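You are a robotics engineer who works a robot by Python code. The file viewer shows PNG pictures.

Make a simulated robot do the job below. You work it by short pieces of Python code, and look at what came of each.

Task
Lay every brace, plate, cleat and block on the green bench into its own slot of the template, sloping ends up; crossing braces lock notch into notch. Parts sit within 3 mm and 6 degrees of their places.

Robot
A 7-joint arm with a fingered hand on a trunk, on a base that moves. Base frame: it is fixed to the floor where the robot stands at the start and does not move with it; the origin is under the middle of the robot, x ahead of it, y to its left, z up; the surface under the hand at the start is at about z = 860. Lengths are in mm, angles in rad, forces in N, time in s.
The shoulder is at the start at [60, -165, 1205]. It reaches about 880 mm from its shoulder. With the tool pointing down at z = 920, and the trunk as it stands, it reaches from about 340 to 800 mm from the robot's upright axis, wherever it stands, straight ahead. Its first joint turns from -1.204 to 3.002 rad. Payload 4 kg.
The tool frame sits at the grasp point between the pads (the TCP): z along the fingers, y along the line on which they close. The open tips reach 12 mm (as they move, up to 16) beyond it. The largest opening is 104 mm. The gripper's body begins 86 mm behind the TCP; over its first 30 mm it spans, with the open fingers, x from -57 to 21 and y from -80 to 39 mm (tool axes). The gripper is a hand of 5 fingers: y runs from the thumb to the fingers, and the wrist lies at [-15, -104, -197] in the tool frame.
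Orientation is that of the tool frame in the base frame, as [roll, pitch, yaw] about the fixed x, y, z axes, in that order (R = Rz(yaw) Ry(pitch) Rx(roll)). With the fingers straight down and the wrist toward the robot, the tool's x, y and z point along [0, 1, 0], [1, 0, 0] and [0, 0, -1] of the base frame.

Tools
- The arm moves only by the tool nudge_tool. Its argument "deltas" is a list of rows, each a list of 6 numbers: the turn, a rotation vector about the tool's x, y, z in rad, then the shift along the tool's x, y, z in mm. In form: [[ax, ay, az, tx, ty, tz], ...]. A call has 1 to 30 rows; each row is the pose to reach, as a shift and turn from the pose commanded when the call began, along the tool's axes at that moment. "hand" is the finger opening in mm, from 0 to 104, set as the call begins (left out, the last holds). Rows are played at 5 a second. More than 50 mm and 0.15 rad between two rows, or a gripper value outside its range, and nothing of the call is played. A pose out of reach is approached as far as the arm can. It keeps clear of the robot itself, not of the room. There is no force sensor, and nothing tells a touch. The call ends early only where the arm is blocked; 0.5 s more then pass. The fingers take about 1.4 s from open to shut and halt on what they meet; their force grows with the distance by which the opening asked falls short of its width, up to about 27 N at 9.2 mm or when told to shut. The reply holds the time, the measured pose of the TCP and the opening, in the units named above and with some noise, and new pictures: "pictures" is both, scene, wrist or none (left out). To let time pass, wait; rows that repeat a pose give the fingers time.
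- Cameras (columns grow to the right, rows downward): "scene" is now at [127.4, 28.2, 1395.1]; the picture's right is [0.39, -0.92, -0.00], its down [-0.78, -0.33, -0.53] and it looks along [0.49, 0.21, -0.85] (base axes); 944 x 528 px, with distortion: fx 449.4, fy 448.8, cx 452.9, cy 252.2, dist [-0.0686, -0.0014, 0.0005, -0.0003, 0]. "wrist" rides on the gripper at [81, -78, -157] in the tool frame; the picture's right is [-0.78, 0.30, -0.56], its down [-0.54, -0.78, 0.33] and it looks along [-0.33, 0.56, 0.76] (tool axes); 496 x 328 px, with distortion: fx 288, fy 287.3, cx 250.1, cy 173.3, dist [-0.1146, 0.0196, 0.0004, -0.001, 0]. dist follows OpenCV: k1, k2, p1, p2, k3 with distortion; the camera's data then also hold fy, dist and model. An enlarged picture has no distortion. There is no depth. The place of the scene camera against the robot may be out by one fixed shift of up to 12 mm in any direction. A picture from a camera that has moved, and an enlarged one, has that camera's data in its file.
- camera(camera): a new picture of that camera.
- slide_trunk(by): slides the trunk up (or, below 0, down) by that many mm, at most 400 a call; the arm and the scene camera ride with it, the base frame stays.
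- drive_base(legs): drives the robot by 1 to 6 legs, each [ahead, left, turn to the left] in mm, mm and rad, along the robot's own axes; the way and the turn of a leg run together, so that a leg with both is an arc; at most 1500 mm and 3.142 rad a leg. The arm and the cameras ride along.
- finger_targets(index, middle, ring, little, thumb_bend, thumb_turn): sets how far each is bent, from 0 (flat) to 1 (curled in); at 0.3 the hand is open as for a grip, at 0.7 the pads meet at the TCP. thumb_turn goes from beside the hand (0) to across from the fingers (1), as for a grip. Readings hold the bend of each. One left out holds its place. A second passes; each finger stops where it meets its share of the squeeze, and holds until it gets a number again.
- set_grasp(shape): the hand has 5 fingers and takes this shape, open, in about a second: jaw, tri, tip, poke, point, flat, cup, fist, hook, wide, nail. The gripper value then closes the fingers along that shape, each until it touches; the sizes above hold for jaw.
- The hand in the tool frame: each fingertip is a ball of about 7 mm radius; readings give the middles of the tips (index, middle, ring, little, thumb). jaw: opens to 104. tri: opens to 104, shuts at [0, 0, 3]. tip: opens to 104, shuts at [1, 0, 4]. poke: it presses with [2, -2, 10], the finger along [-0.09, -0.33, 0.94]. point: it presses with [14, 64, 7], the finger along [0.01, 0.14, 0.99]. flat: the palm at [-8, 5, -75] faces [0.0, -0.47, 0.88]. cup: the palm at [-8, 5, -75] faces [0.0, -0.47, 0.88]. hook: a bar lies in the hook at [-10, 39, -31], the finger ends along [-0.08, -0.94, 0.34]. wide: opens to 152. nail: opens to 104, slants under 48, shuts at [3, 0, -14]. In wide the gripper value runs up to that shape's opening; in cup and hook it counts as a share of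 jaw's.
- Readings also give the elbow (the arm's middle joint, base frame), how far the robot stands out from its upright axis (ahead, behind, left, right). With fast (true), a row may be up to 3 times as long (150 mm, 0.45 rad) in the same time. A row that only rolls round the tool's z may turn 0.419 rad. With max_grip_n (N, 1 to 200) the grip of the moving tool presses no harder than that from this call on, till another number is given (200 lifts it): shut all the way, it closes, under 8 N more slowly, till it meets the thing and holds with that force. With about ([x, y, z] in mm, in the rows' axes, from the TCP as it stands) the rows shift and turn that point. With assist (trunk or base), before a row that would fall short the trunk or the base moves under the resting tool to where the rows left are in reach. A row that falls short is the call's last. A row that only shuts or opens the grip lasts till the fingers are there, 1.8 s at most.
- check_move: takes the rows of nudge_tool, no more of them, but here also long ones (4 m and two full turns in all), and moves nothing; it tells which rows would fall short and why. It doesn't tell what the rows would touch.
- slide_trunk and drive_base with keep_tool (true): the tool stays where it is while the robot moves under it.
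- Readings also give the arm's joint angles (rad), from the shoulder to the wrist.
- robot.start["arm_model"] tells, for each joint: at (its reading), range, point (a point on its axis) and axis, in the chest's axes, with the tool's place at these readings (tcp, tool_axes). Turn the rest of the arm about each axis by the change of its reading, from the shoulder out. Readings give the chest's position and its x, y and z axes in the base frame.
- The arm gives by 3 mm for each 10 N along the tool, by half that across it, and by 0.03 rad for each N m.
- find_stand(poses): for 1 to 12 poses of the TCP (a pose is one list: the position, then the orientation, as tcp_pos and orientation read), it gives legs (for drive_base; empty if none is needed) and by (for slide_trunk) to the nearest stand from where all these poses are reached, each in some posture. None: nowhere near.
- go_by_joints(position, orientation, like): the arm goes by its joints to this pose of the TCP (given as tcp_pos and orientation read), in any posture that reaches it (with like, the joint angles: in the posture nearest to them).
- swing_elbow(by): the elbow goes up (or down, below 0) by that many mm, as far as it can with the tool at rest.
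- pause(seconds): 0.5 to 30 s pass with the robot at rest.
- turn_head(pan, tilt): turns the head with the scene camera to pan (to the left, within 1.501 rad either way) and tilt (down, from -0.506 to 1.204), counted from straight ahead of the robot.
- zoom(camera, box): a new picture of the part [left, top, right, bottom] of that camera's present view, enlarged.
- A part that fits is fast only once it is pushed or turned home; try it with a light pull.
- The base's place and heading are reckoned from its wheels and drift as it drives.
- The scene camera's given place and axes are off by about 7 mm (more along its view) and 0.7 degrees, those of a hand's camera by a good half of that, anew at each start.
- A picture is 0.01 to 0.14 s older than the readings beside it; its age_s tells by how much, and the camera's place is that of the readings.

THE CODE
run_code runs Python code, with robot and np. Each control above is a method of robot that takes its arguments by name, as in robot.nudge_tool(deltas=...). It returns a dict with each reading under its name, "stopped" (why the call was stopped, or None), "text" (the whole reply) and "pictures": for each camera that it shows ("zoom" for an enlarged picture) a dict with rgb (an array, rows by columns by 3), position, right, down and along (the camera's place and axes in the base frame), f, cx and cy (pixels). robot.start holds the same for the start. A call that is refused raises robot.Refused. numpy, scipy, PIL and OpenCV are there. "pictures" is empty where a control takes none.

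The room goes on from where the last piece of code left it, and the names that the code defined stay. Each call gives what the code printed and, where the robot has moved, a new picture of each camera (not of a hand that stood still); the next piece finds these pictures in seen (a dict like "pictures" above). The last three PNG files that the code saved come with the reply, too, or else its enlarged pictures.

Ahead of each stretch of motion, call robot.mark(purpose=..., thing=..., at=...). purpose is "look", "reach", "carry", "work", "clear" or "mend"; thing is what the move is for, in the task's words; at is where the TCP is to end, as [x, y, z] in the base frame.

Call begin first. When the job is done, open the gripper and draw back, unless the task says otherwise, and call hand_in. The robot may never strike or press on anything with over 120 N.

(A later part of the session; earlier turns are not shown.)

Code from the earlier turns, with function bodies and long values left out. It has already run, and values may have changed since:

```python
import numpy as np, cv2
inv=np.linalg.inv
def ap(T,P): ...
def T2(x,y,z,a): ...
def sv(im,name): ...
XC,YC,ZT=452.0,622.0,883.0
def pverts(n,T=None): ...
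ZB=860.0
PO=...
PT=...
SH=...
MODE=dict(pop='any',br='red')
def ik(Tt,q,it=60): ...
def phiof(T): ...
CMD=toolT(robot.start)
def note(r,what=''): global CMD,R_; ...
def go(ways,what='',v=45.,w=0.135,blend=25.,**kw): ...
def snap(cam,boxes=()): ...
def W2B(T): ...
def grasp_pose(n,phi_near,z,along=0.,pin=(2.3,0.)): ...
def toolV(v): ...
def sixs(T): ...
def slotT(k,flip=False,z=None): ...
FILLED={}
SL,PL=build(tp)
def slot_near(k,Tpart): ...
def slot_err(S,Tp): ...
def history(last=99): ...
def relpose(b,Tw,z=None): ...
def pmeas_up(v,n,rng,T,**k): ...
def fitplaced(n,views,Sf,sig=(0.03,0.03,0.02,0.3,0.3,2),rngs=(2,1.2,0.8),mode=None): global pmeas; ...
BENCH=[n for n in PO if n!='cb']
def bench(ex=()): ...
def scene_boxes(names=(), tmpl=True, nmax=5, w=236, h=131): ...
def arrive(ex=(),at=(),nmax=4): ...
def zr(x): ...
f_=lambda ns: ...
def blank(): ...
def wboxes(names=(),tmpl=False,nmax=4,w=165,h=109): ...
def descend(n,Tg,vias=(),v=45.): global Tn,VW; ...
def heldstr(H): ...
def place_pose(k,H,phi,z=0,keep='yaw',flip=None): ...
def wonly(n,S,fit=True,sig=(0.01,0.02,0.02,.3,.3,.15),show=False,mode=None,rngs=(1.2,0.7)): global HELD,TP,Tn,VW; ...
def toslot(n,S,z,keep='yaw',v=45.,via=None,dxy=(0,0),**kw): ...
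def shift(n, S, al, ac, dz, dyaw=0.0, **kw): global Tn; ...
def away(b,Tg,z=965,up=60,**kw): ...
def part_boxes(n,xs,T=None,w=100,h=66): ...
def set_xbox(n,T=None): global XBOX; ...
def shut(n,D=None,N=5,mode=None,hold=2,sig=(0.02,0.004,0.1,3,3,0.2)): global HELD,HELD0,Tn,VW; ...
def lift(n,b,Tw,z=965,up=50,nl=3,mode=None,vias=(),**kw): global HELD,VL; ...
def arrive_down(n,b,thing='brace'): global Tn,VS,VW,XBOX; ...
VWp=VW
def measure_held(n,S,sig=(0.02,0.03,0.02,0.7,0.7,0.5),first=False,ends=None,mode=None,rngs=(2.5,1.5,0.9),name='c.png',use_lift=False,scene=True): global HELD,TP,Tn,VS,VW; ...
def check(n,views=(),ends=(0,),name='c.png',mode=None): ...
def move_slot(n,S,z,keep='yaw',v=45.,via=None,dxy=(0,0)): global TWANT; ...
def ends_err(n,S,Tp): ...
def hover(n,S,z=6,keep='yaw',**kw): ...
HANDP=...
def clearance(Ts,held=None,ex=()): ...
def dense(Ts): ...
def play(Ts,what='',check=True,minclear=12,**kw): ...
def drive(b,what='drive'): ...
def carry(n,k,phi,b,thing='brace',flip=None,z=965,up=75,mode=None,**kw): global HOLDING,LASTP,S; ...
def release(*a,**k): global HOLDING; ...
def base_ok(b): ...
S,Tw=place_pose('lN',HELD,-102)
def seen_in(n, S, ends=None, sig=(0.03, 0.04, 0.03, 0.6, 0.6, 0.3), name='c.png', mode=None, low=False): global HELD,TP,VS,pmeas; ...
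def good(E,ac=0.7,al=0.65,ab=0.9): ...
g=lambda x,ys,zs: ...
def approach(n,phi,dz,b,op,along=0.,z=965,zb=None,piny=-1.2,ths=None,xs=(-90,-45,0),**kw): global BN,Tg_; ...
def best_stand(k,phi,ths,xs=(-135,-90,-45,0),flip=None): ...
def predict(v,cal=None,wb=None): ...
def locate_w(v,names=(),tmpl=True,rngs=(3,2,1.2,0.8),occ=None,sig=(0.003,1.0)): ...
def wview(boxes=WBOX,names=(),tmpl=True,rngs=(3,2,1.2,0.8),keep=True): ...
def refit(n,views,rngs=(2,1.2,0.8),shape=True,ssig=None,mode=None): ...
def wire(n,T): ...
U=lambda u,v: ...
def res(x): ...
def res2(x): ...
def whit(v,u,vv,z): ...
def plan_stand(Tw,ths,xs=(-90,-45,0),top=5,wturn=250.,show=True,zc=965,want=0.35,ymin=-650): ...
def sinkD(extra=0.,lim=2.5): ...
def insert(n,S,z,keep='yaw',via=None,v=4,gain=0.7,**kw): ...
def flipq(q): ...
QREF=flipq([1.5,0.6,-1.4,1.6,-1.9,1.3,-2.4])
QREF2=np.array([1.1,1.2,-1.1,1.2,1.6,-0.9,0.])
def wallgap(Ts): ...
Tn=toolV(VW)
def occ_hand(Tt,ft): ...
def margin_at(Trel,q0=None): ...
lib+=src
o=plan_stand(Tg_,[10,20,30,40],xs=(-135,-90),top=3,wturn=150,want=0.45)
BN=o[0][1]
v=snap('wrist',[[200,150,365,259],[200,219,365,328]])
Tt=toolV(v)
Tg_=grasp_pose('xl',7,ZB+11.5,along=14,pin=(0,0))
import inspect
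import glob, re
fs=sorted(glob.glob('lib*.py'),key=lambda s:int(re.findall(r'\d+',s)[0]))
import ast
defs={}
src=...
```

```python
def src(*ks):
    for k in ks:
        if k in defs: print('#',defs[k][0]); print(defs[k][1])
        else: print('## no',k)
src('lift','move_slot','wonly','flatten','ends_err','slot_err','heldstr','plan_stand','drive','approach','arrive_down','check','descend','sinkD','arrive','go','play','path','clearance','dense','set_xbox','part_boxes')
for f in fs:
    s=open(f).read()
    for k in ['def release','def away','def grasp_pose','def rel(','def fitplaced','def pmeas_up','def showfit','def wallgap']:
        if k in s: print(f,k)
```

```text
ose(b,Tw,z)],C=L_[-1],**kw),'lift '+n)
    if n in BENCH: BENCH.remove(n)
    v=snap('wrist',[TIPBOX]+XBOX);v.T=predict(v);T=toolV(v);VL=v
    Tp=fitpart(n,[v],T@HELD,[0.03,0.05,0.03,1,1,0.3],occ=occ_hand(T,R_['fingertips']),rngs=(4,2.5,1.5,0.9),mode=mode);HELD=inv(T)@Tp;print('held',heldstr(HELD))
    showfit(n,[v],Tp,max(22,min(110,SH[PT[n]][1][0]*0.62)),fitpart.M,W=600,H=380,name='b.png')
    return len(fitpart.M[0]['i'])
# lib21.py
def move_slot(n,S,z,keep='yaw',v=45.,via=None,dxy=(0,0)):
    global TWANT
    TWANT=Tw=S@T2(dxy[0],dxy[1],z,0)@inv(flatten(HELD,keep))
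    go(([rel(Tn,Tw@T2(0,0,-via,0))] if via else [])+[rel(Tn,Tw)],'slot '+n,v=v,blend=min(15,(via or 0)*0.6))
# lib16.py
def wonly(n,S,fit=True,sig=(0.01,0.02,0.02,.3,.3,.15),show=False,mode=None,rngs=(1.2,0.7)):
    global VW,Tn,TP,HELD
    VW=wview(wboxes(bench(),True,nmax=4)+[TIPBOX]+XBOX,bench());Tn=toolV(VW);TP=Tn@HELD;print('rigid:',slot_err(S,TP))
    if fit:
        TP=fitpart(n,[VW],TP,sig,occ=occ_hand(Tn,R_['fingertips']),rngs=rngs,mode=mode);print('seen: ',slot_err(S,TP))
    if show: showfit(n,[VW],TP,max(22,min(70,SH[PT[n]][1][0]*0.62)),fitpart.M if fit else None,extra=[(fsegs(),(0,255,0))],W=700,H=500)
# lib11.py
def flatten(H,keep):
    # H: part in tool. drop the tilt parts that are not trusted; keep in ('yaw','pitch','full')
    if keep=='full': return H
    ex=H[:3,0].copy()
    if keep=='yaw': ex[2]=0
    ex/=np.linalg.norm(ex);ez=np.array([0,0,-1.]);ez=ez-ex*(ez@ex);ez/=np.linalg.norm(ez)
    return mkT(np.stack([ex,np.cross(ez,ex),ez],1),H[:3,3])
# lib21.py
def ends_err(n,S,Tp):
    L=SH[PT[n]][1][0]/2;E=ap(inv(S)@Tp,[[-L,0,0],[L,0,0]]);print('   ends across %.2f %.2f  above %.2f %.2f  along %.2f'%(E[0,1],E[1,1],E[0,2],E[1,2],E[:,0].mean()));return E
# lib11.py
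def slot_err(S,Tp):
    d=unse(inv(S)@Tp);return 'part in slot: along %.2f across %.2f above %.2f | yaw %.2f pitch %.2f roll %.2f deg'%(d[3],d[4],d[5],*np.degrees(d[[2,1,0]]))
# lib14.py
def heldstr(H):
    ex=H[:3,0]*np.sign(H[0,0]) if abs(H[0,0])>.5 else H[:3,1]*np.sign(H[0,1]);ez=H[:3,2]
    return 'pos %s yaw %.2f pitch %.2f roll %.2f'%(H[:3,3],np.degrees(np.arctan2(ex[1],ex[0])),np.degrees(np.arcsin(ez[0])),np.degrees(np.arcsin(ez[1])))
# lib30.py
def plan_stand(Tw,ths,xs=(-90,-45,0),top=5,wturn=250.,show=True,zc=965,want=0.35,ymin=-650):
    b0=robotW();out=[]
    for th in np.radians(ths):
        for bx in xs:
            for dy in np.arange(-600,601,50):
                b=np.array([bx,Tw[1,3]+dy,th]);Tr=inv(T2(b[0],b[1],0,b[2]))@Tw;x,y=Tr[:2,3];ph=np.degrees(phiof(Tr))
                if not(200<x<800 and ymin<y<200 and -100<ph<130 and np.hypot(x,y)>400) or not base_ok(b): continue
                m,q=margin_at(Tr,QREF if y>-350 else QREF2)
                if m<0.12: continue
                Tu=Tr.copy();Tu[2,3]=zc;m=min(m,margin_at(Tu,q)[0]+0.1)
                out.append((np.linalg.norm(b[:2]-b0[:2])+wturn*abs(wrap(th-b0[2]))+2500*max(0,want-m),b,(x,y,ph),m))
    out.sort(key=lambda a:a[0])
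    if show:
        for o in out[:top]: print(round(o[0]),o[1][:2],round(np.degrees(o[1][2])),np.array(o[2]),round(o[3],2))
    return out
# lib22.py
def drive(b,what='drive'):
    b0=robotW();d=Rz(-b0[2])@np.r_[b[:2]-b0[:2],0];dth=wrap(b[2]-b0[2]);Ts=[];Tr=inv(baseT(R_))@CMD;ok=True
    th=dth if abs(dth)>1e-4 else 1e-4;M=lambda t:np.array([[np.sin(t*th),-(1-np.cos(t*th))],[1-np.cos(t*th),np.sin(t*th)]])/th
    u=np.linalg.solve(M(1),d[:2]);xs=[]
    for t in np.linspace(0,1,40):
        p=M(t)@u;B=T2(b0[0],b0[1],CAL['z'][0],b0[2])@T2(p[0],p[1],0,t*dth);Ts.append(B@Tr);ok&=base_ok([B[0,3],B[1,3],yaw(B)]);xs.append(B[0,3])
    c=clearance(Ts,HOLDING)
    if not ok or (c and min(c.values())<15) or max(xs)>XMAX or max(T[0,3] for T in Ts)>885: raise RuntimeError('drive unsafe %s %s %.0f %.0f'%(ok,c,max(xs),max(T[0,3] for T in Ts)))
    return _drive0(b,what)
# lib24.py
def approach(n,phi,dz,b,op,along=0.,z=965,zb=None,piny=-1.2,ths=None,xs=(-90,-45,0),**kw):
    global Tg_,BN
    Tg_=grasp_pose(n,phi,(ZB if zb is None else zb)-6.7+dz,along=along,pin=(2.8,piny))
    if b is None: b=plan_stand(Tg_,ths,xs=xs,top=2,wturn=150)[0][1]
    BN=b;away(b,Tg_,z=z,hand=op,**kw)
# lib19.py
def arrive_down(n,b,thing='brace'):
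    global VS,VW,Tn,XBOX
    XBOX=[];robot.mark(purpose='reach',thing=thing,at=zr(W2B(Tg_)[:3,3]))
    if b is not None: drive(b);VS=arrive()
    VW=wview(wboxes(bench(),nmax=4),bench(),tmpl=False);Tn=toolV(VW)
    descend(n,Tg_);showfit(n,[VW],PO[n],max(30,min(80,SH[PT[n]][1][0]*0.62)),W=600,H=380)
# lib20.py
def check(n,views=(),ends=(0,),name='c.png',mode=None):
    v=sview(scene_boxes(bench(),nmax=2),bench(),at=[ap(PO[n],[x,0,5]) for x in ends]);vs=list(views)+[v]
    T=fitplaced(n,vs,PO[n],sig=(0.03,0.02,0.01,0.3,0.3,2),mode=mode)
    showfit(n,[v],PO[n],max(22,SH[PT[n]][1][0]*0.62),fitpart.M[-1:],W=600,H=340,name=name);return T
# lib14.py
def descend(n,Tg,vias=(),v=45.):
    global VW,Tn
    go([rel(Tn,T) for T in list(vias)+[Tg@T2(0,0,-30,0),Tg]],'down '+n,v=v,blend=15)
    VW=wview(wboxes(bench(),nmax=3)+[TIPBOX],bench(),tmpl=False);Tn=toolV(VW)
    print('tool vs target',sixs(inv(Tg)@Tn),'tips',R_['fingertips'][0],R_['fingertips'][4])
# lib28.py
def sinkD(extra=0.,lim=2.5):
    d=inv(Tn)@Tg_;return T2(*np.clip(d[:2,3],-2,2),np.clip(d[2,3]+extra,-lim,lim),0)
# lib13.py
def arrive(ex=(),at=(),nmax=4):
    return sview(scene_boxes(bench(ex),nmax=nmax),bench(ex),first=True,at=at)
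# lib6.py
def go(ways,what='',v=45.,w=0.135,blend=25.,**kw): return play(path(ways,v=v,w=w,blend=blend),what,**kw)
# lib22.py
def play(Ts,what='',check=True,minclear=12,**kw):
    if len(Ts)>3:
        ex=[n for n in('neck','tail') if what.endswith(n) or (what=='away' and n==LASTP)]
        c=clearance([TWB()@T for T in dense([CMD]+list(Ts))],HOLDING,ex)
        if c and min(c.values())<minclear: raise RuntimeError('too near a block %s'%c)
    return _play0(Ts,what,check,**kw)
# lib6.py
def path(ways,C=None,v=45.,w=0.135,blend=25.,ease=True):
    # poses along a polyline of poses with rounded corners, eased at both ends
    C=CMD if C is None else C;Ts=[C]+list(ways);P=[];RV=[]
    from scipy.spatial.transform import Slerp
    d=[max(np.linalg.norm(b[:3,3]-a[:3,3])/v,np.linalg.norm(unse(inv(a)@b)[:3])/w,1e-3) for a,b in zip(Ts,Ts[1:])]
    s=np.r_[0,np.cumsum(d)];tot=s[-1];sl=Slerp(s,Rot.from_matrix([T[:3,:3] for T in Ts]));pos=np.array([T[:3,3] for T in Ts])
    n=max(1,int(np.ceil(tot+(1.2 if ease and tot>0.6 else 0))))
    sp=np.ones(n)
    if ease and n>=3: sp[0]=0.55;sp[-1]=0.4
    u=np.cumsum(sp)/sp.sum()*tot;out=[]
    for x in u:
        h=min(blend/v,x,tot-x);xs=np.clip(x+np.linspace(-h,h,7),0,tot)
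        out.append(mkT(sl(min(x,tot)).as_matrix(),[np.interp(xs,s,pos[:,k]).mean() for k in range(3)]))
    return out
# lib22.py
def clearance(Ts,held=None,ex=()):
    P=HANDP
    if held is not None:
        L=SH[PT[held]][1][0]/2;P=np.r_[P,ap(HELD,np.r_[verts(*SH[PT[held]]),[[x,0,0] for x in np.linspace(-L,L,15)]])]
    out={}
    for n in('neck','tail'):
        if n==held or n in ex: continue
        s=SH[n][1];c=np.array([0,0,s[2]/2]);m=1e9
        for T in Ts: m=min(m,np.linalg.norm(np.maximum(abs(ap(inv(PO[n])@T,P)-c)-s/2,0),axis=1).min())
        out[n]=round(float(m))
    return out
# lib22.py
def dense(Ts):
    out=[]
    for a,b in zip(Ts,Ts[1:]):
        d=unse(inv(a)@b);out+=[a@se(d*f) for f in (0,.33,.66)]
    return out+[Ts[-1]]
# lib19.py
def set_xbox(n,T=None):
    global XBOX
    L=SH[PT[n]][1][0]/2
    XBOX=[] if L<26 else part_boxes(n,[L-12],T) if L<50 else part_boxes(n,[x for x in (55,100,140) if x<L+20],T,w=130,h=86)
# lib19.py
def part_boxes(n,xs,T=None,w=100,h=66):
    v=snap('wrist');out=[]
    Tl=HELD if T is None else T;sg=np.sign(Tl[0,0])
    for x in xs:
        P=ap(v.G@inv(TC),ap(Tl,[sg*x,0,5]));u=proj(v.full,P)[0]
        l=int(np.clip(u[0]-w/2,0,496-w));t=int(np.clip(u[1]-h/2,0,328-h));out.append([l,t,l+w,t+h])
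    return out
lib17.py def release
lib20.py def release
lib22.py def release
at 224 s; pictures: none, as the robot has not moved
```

```python
src('lift')
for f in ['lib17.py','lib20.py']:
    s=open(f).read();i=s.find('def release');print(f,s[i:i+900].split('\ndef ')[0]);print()
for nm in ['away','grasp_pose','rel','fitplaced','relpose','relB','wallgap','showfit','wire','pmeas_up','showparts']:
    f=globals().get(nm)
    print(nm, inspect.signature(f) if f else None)
src('fitpart','pmeas','occ_hand','wview','sview','wboxes','scene_boxes','refit')
```

```text
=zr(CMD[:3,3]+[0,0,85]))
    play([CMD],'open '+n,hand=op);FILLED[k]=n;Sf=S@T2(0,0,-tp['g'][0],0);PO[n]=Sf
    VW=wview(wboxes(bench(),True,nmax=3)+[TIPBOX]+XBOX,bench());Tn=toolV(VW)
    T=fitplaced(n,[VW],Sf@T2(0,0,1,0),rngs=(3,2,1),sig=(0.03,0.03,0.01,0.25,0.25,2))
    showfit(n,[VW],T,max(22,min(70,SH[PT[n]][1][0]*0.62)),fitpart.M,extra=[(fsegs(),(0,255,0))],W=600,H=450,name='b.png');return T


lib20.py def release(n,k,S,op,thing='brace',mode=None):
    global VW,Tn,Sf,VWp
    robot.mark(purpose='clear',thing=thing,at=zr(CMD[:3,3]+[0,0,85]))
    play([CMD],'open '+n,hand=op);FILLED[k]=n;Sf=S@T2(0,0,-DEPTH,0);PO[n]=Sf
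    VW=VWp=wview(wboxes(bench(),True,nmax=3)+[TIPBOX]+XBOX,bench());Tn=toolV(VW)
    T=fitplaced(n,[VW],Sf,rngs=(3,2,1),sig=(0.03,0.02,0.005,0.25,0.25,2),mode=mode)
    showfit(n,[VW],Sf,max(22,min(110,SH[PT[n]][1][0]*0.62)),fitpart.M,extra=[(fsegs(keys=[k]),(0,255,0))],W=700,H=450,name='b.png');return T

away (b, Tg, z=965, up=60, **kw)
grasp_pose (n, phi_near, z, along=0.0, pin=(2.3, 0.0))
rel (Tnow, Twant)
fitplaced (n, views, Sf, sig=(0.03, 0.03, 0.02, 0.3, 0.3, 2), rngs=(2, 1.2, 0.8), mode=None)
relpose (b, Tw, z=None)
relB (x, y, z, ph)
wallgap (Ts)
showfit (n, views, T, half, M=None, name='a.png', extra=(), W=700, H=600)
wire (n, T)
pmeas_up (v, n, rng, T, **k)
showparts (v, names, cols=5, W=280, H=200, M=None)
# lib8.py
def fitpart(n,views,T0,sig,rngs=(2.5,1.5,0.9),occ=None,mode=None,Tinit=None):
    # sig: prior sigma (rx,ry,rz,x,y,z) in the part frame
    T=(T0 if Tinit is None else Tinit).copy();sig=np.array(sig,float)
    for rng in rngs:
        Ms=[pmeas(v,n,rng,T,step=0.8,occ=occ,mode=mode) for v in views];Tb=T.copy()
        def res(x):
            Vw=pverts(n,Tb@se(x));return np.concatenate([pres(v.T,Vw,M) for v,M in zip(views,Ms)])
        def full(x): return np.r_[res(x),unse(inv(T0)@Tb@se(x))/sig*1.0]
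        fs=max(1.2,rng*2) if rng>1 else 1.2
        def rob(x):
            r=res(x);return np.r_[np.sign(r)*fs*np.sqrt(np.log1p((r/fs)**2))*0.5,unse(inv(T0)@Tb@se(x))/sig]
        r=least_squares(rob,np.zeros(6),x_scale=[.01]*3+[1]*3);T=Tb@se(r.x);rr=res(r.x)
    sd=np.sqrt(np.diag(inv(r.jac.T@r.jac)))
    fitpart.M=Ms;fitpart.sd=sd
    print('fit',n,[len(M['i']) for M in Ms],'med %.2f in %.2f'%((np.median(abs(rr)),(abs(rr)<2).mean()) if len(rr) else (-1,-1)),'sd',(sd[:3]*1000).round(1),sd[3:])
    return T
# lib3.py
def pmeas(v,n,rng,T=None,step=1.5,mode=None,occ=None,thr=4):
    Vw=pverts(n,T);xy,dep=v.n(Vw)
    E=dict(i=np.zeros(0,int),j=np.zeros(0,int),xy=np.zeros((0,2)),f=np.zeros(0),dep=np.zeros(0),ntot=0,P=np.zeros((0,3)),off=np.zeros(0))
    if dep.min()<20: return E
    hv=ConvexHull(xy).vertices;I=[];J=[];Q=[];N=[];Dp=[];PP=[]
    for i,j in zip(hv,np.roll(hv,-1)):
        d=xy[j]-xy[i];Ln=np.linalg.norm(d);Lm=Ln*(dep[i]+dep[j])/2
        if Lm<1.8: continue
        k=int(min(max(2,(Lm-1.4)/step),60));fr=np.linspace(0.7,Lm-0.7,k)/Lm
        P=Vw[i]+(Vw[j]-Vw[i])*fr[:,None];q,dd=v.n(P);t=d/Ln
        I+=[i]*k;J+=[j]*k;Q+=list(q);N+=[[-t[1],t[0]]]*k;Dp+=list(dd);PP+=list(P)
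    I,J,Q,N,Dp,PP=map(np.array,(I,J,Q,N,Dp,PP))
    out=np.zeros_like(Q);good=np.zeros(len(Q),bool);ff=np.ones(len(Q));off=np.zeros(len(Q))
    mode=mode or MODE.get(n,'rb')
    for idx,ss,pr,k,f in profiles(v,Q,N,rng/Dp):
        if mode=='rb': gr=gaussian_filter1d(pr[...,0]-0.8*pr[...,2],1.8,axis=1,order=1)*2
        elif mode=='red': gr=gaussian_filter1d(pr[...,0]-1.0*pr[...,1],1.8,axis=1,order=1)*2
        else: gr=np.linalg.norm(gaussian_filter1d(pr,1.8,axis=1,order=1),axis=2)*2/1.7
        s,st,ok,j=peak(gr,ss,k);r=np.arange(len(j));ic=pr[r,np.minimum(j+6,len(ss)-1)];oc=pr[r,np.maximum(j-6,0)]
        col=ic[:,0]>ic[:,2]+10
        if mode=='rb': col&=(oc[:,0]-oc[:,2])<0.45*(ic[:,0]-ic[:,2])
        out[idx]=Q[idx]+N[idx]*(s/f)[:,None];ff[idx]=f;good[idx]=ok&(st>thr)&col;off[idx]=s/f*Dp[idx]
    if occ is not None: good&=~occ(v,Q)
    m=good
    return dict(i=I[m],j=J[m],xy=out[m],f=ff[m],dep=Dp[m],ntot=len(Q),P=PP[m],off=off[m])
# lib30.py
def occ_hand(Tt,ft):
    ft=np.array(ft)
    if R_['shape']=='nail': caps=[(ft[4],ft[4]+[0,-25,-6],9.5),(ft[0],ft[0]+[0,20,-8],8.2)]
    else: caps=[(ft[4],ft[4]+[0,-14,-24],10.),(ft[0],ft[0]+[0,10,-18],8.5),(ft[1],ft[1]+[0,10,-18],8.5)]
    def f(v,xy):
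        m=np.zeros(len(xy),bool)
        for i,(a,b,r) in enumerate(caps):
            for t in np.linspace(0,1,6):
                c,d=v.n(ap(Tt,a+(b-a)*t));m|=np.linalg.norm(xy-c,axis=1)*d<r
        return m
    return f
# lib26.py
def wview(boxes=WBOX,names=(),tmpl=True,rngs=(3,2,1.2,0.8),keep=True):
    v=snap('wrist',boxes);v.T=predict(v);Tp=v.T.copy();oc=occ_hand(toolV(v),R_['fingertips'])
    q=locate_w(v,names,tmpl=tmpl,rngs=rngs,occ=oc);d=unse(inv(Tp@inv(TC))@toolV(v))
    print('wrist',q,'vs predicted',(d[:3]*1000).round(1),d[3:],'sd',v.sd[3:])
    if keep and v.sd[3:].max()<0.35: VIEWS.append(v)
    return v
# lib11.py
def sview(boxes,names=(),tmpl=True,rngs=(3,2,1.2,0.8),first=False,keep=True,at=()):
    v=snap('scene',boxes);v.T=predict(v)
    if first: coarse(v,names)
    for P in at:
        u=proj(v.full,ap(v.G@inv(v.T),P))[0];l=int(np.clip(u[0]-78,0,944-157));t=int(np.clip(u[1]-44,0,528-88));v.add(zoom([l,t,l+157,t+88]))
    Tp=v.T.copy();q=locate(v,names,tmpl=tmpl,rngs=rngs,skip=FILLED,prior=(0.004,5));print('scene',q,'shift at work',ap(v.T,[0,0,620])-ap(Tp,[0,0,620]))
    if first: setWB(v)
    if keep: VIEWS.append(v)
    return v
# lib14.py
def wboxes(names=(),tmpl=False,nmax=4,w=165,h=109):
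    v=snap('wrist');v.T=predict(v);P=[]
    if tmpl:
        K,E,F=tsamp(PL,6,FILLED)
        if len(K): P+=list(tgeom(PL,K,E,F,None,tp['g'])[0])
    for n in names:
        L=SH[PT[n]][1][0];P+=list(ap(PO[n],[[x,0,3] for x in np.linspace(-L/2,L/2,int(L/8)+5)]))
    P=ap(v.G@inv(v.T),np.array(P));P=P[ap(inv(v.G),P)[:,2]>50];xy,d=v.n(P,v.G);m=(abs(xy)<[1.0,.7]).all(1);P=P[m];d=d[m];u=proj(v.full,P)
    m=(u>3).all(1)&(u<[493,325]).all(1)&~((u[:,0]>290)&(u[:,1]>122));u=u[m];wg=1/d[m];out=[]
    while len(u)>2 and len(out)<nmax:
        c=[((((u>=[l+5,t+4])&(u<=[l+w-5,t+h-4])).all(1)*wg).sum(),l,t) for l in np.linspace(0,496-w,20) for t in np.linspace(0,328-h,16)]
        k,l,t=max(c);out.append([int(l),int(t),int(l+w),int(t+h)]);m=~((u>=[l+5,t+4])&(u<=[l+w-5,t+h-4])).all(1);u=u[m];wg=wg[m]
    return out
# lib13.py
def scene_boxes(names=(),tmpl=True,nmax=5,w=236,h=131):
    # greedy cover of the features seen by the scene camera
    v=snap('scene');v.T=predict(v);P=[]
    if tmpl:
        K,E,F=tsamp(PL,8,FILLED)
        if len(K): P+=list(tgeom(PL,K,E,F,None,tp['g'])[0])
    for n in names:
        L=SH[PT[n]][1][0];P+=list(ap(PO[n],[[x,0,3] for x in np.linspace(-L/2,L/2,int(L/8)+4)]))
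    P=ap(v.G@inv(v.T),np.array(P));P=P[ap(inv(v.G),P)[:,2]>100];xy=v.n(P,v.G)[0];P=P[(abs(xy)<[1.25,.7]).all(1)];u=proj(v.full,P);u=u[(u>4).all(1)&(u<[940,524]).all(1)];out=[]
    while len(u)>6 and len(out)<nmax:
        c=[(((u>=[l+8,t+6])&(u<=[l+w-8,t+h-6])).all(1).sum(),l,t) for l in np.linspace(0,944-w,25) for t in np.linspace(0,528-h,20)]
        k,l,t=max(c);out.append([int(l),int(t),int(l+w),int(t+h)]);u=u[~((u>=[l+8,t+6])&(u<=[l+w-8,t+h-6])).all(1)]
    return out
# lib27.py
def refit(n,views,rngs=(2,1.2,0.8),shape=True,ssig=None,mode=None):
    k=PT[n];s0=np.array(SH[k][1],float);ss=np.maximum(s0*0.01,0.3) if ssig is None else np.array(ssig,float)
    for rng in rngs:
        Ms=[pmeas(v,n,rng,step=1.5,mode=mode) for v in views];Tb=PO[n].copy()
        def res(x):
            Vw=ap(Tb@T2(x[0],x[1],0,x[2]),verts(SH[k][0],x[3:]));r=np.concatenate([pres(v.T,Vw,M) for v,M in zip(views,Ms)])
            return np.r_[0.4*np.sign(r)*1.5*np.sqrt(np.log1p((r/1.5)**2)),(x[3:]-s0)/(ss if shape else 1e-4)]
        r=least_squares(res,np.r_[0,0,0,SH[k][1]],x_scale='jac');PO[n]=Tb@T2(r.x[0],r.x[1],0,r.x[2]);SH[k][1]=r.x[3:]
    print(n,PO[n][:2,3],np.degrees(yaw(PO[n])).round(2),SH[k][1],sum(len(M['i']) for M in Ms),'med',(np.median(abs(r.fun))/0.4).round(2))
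at 224 s; pictures: none, as the robot has not moved
```

```python
src('lift')
print(R_['shape'], R_['fingertips'], sixs(inv(Tg_)@Tn))
shut('xl', T2(-2,-0.3,1.4,0), N=6, hold=3)
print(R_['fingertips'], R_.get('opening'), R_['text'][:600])
```

```text
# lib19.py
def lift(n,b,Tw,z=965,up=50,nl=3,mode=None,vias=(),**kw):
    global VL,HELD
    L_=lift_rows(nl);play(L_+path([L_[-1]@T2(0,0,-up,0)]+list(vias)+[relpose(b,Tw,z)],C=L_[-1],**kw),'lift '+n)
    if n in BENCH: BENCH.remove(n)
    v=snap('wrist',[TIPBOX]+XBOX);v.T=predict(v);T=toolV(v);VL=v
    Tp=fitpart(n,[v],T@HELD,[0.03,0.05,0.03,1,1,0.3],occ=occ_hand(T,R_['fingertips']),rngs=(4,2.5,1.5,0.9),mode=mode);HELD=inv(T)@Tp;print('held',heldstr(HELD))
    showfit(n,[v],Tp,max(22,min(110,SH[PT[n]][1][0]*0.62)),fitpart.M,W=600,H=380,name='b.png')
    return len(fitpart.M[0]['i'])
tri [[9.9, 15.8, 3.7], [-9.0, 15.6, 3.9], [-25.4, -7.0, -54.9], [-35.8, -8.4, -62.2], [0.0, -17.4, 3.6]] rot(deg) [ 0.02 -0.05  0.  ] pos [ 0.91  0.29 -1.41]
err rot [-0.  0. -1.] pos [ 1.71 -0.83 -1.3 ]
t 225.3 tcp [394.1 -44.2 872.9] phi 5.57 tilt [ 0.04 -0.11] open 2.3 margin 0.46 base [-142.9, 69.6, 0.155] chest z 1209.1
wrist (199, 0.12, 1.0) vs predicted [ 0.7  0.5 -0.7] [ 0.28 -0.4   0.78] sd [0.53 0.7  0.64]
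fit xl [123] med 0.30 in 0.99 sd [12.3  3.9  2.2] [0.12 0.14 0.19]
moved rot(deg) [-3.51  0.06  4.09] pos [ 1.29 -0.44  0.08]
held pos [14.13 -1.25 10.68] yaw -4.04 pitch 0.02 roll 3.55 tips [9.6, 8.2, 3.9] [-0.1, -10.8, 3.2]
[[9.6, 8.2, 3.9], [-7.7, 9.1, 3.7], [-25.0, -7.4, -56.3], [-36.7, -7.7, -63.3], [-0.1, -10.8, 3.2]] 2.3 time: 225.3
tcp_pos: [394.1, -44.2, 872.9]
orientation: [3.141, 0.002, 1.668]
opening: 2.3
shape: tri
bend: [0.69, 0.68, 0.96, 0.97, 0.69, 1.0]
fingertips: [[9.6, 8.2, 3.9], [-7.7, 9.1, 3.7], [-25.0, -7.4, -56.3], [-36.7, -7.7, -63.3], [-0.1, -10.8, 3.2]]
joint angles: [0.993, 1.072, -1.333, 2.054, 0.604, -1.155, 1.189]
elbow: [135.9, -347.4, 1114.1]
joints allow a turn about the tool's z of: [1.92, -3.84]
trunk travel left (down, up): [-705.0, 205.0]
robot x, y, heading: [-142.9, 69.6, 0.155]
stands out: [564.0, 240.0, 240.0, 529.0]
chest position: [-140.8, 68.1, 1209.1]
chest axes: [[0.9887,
at 225 s; pictures: scene, wrist, a.png
```

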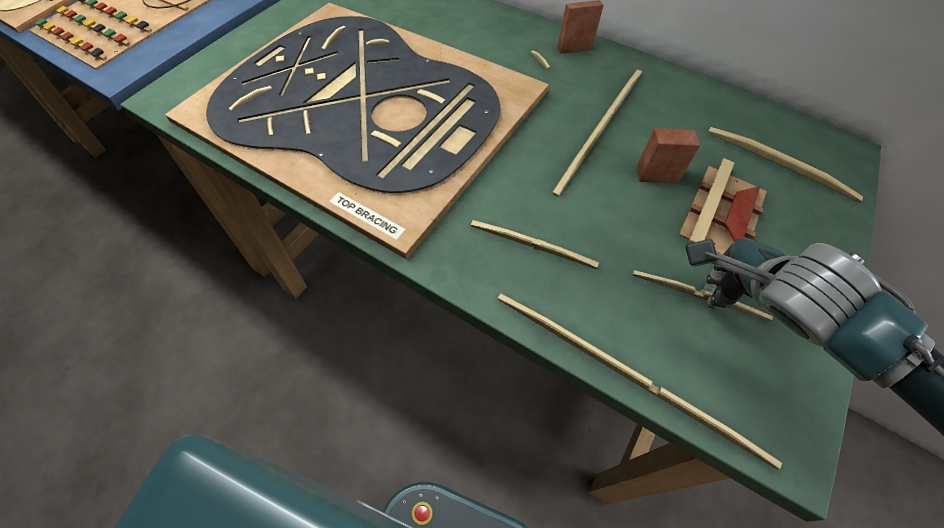

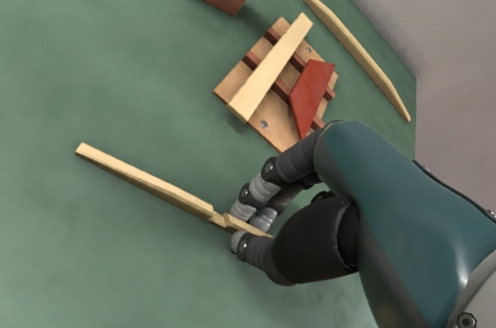

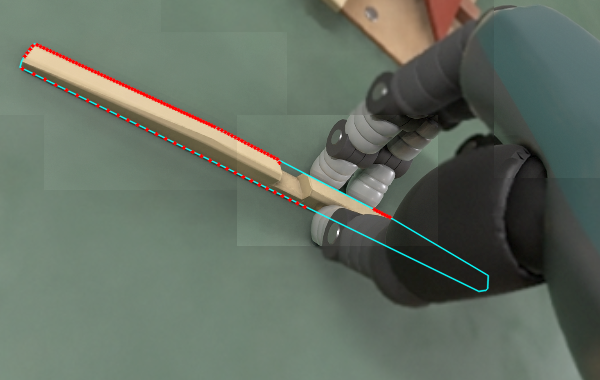

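```python
bn=best_stand('xa',118,[10,20,30,40])
print(bn)
ok=carry('xl','xa',118,bn,z=985)
print(ok,R_['fingertips'])
```

```text
355 [  0.   314.19] 40 [686.66  76.53  73.97] 0.49
373 [  0.   364.19] 30 [637.94 151.3   83.97] 0.41
[  0.   314.19   0.7 ]
place phi 113.96841054221761
err rot [-1.6 -0.   4.8] pos [-0.06 -2.23  0.7 ]
t 229.7 tcp [523.5 249.  984.3] phi 82.57 tilt [0.01 0.09] open 3.3 margin 0.54 base [-142.9, 69.5, 0.155] chest z 1210.0
fit xl [121] med 0.14 in 1.00 sd [ 8.9 17.3 10.3] [0.19 0.18 0.29]
held pos [13.67 -1.27 10.63] yaw -3.71 pitch -0.88 roll 6.20
tip gap 19.0
True [[9.6, 8.2, 3.9], [-9.1, 9.3, 4.7], [-24.8, -3.9, -66.1], [-37.4, -5.0, -71.7], [-0.1, -10.8, 3.2]]
at 230 s; pictures: scene, wrist, b.png
```

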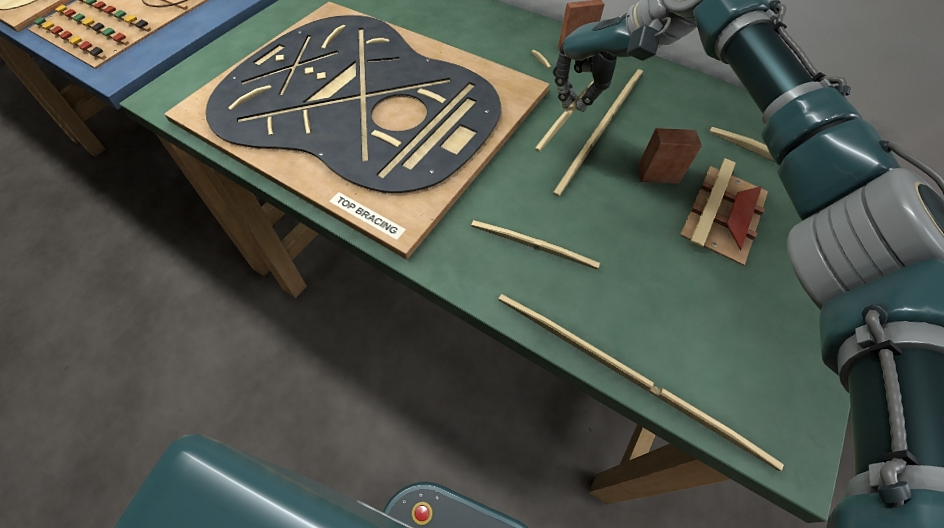

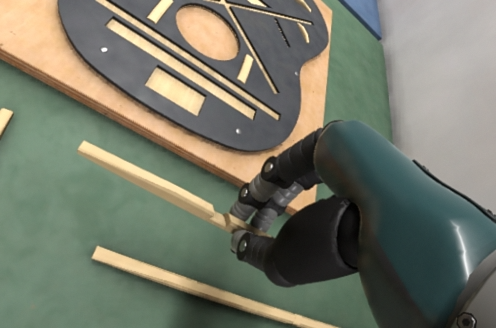

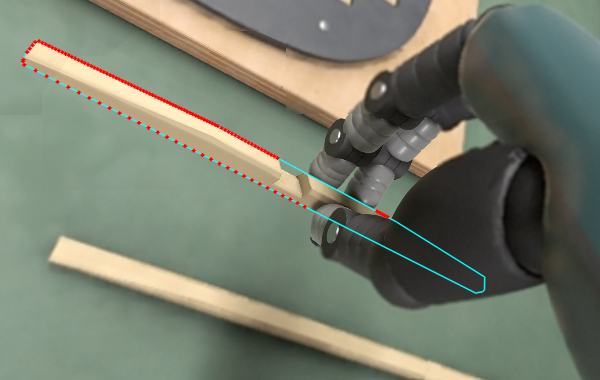

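```python
drive(bn)
measure_held('xl',S,first=True,sig=(0.04,0.03,0.02,0.7,0.7,0.5))
```

```text
t 232.3 tcp [481.3 798.2 983.3] phi 112.78 tilt [0.04 0.05] open 1.6 margin 0.54 base [-5.6, 312.0, 0.675] chest z 1208.2
want [  0.   314.19   0.7 ] odo [  0.81 315.09   0.7 ]
coarse [  5.  -2. -10.] 12038
scene (1282, 0.26, 1.0) shift at work [-1.44  0.01  0.15]
wrist (348, 0.3, 1.0) vs predicted [-1.   2.6 -0.2] [ 0.15 -0.8   0.17] sd [0.1  0.1  0.08]
fit xl [92, 120] med 0.18 in 0.97 sd [8.9 6.8 3.4] [0.12 0.21 0.41]
held pos [13.96 -0.71 10.67] yaw -1.56 pitch 0.53 roll 2.36
part in slot: along -0.85 across -3.14 above 86.11 | yaw -2.55 pitch -0.49 roll -2.19 deg
at 232 s; pictures: scene, wrist, c.png
```

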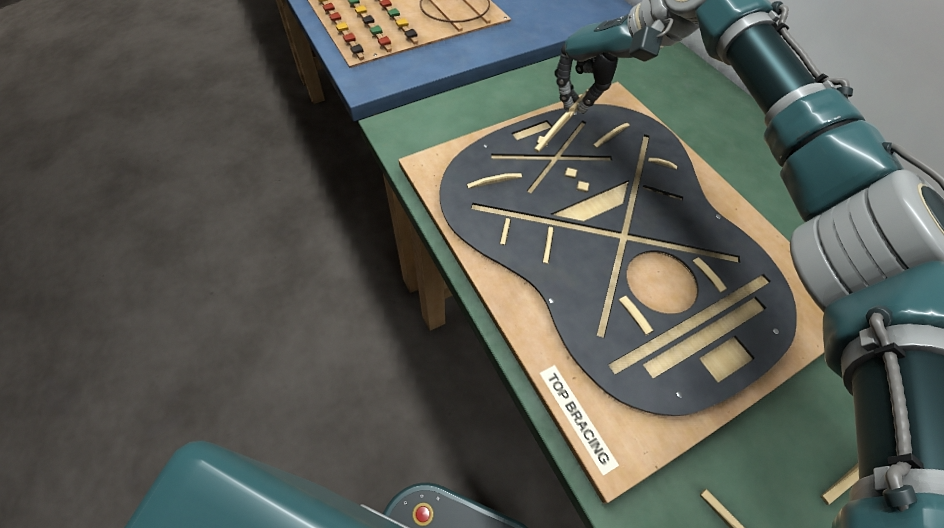

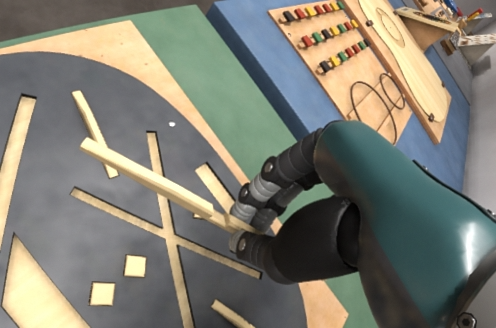

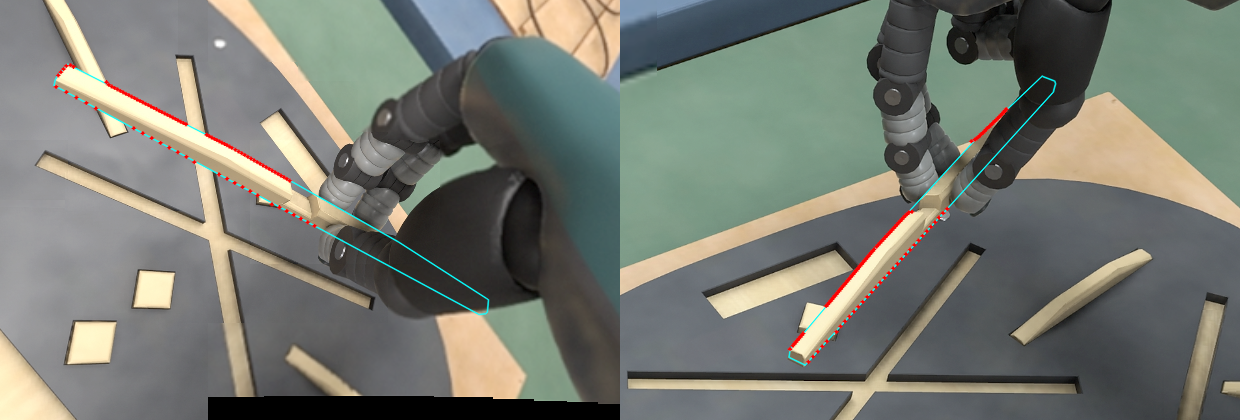

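```python
E=hover('xl',S,5)
```

```text
err rot [ 2.7  0.8 -1.7] pos [ 1.32  0.11 -1.34]
t 234.2 tcp [479.2 801.3 903.5] phi 115.42 tilt [ 0.09 -0.31] open 0.8 margin 0.47 base [-5.5, 312.3, 0.675] chest z 1208.2
scene (1112, 0.16, 0.99) shift at work [-0.07  0.07  0.07]
wrist (198, 0.26, 0.97) vs predicted [-1.1  0.3 -0. ] [-1.51 -0.05  0.48] sd [0.07 0.06 0.11]
fit xl [101, 115] med 0.13 in 0.99 sd [7.7 2.5 1.2] [0.11 0.09 0.15]
held pos [13.77 -0.27 10.99] yaw -0.35 pitch 1.96 roll 2.56
part in slot: along -1.33 across 0.31 above 6.35 | yaw -1.19 pitch -1.93 roll -2.67 deg
   ends across 2.25 -1.63  above 3.04 9.67  along -1.33
at 234 s; pictures: scene, wrist, c.png
```

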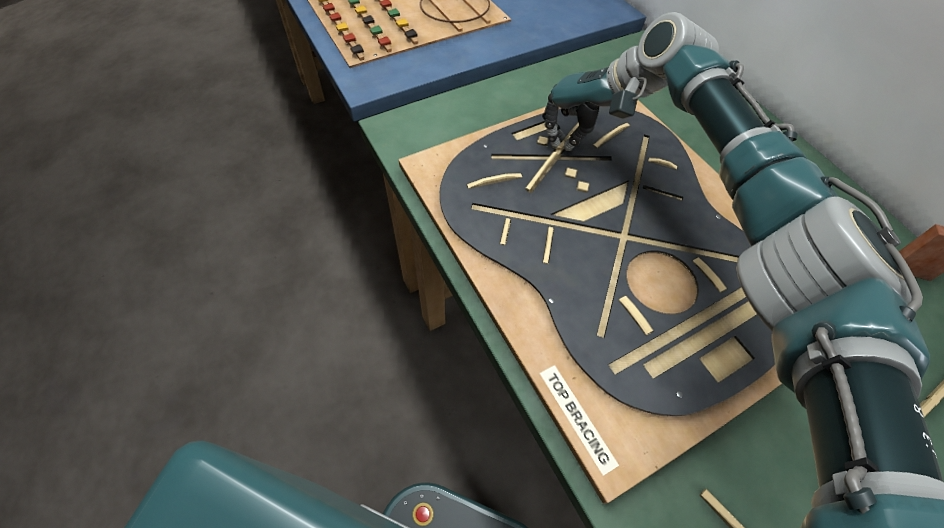

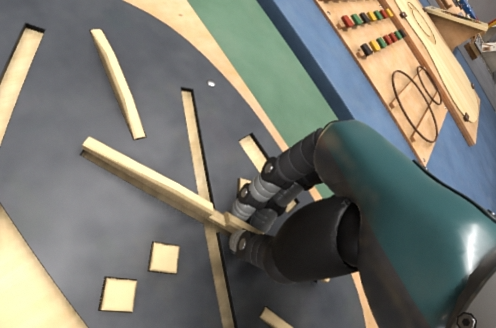

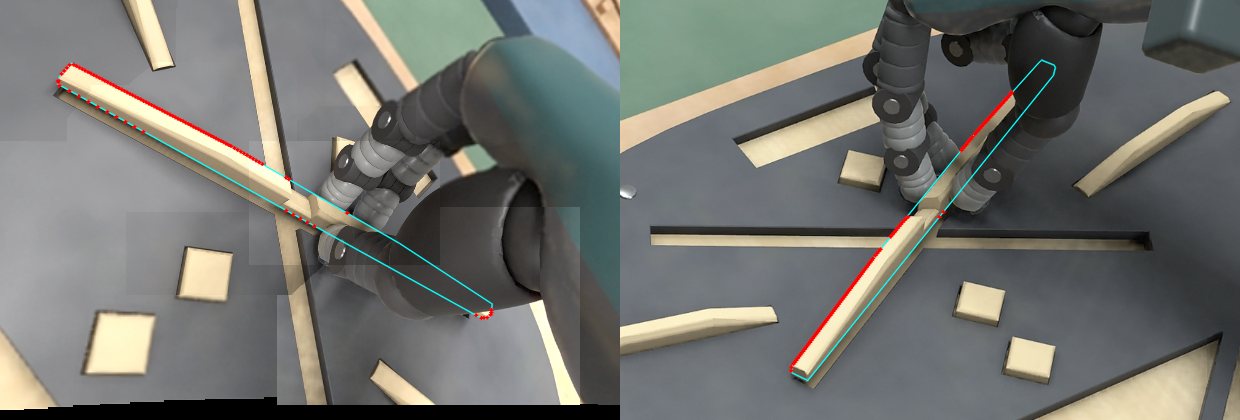

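```python
print(R_['fingertips'])
E=insert('xl',S,0.7,keep='yaw');print(good(E),R_['fingertips'])
```

```text
[[9.1, 7.8, 4.5], [-8.9, 9.4, 4.1], [-24.8, -3.9, -66.1], [-37.4, -5.0, -71.7], [1.2, -8.3, 3.0]]
err rot [-3.5  1.8  2. ] pos [-0.78  0.22 -0.66]
t 235.1 tcp [480.7 802.1 898.5] phi 116.45 tilt [-0.14 -0.11] open 0.8 margin 0.45 base [-5.6, 312.3, 0.675] chest z 1208.2
wrist (221, 0.34, 0.9) vs predicted [-2.5  0.2 -0.6] [ 0.61 -1.78 -0.81] sd [0.06 0.09 0.15]
rigid: part in slot: along 0.14 across -0.71 above 1.10 | yaw -0.16 pitch -1.82 roll -2.48 deg
track err [-1.5  2.2  2. ] [-0.57 -0.65 -0.37]
scene (1113, 0.17, 0.96) shift at work [-0.06  0.04  0.11]
fit xl [71, 106] med 0.17 in 0.98 sd [16.   6.   2.3] [0.16 0.15 0.27]
held pos [14.36  0.27 11.36] yaw 0.03 pitch 3.67 roll 1.58
seen part in slot: along -0.45 across -0.16 above 0.74 | yaw -0.55 pitch -3.54 roll -1.50 deg
   ends across 0.69 -1.01  above -5.28 6.75  along -0.45
False [[9.1, 7.8, 4.5], [-8.9, 9.4, 4.1], [-24.8, -3.9, -66.1], [-37.4, -5.0, -71.7], [1.2, -8.3, 3.0]]
at 235 s; pictures: scene, wrist, c.png
```

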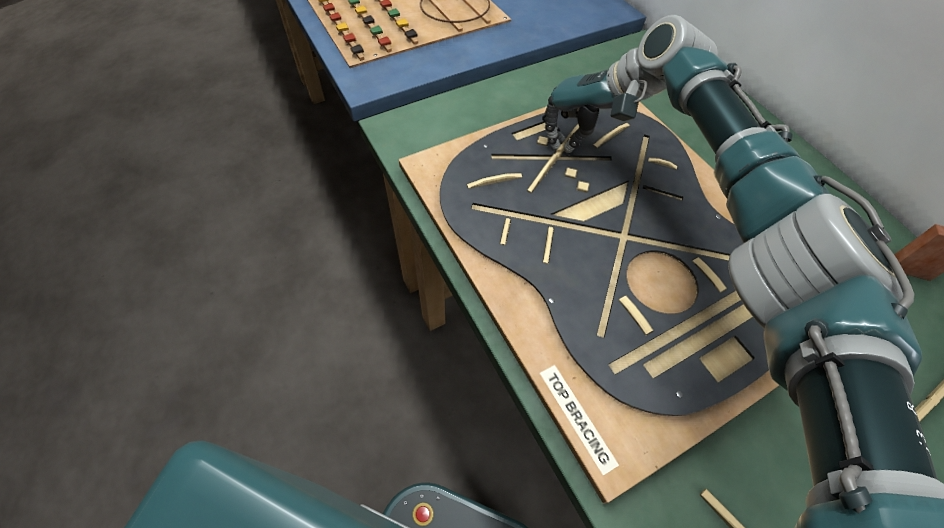

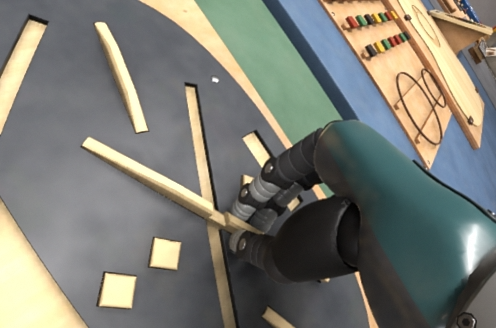

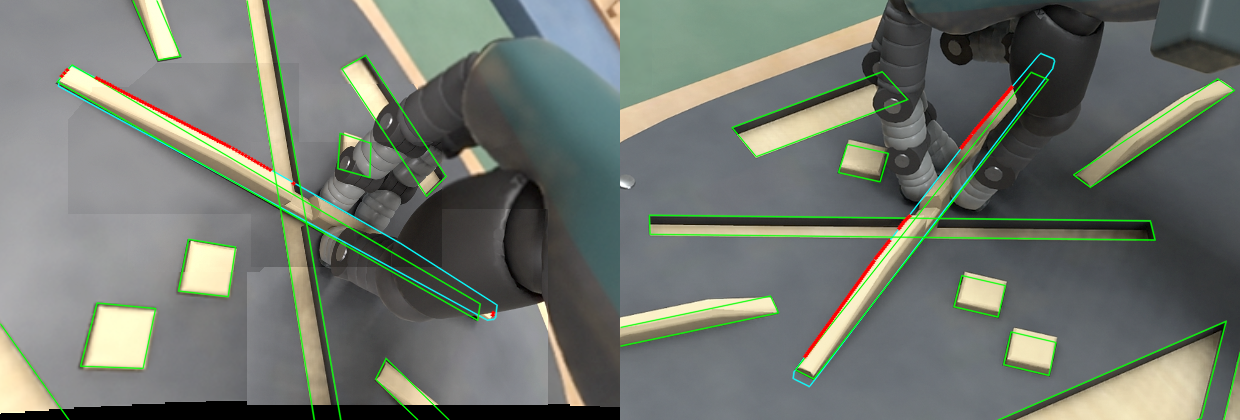

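```python
for i in (0,1,4):
    p=ap(Tn,R_['fingertips'][i]); q=ap(inv(PO['ca']),p); print(i,p,q,SH[PT['ca']])
r=robot.zoom(camera='scene',box=[500,150,590,200])
from PIL import Image
Image.fromarray(r['pictures']['zoom']['rgb']).save('z.png')
```

```text
0 [465.29 816.06 890.87] [64.8  54.22 11.65] ['box', array([15.82, 15.94,  7.06])]
1 [480.52 825.8  891.23] [82.45 50.35 12.01] ['box', array([15.82, 15.94,  7.06])]
4 [479.75 805.44 892.33] [67.51 36.49 13.1 ] ['box', array([15.82, 15.94,  7.06])]
at 235 s; pictures: z.png
```

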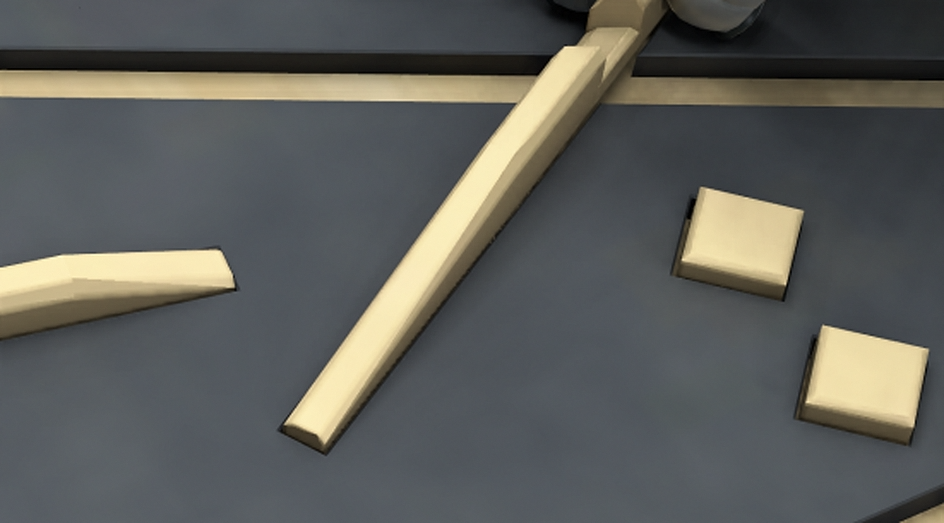

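```python
print(PO['cc'][:3,3])
T=release('xl','xa',S,15)
```

```text
[457.82 843.76 879.22]
err rot [ 2. -0.  0.] pos [ 0.58 -0.49  0.2 ]
t 236.6 tcp [480.4 801.4 898.3] phi 116.45 tilt [-0.09 -0.21] open 19.4 margin 0.45 base [-5.5, 312.3, 0.675] chest z 1208.2
wrist (184, 0.31, 0.99) vs predicted [ 0.3  0.9 -0.6] [ 1.07 -0.4  -0.13] sd [0.08 0.08 0.11]
fit xl [118] med 0.18 in 0.98 sd [19.2  8.8  4. ] [0.15 0.23 0.54]
xl part in slot: along -0.14 across -0.06 above -0.06 | yaw 0.06 pitch 0.18 roll 0.54 deg
at 237 s; pictures: scene, wrist, b.png
```

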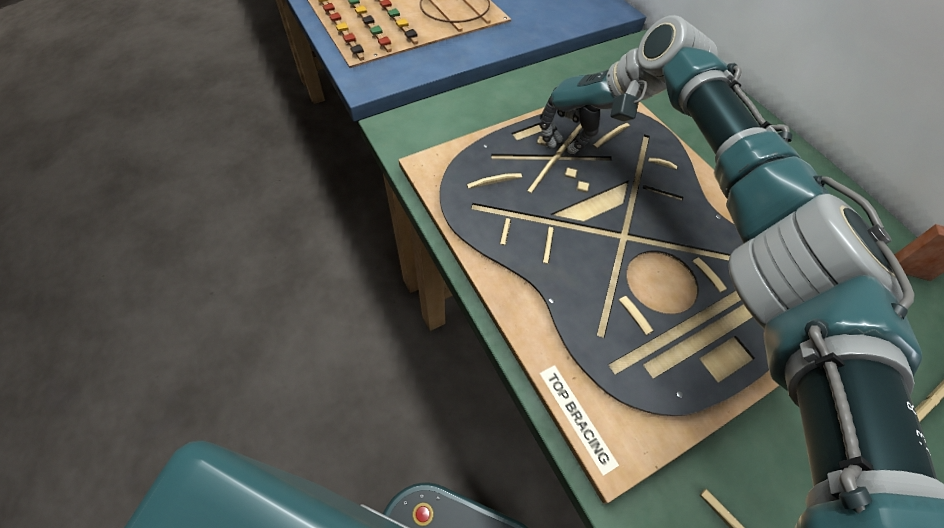

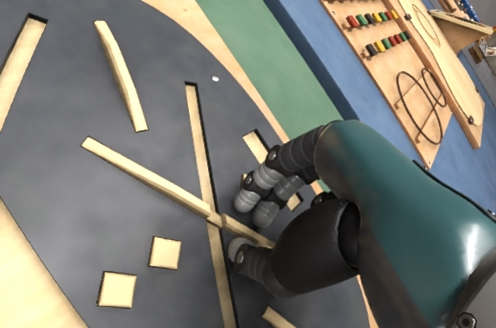

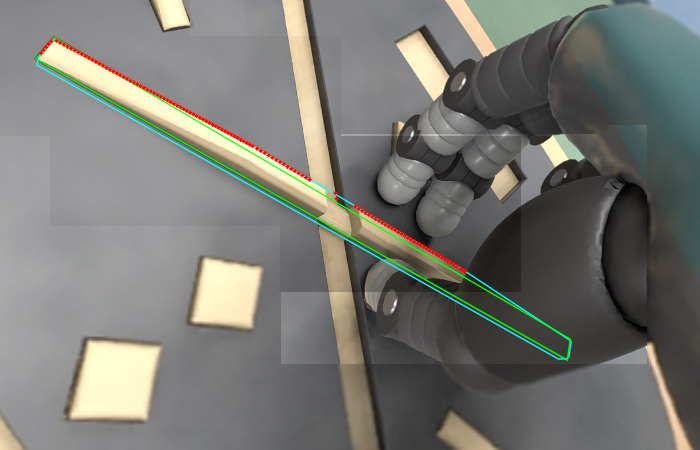

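```python
np.set_printoptions(precision=2,suppress=True,linewidth=160)
print(SH[PT['br']],PO['br'],SH[PT['pop']],PO['pop'][:3,3],MODE)
print(pverts('br'))
print('c1',pverts('ca')[:4]);print('c2',pverts('cb')[:4])
print('slot br',slotT('br',z=ZT),SL['br'])
print('neck',pverts('neck'))
print(grasp_pose('br',90,ZB+18,along=-7,pin=(0,0)))
print(type(HANDP),HANDP.shape,HANDP.min(0),HANDP.max(0))
print(BENCH,FILLED)
src('verts','base_ok','fsegs')
```

```text
['trap', array([74., 37., 32.,  3.])] [[ -1.     0.    -0.   578.48]
 [ -0.    -1.     0.   -23.75]
 [ -0.     0.     1.   871.18]
 [  0.     0.     0.     1.  ]] ['box', array([199.5,  19. ,   4. ])] [577.58  20.68 871.18] {'pop': 'any', 'br': 'red'}
[[652.48 -39.73 871.18]
 [652.48 -39.73 874.18]
 [615.47  -7.74 871.18]
 [615.47  -7.74 874.18]
 [541.47  -7.75 871.18]
 [541.47  -7.75 874.18]
 [504.48 -39.76 871.18]
 [504.48 -39.76 874.18]]
c1 [[457.86 720.67 879.22]
 [457.86 720.67 886.28]
 [446.59 731.94 879.22]
 [446.59 731.94 886.28]]
c2 [[457.86 752.62 879.22]
 [457.86 752.62 886.28]
 [446.59 763.89 879.22]
 [446.59 763.89 886.28]]
Traceback (most recent call last):
  File "code116", line 5, in <module>
    print('slot br',slotT('br',z=ZT),SL['br'])
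                                     ~~^^^^^^
KeyError: 'br'
at 237 s; pictures: none, as the robot has not moved
```

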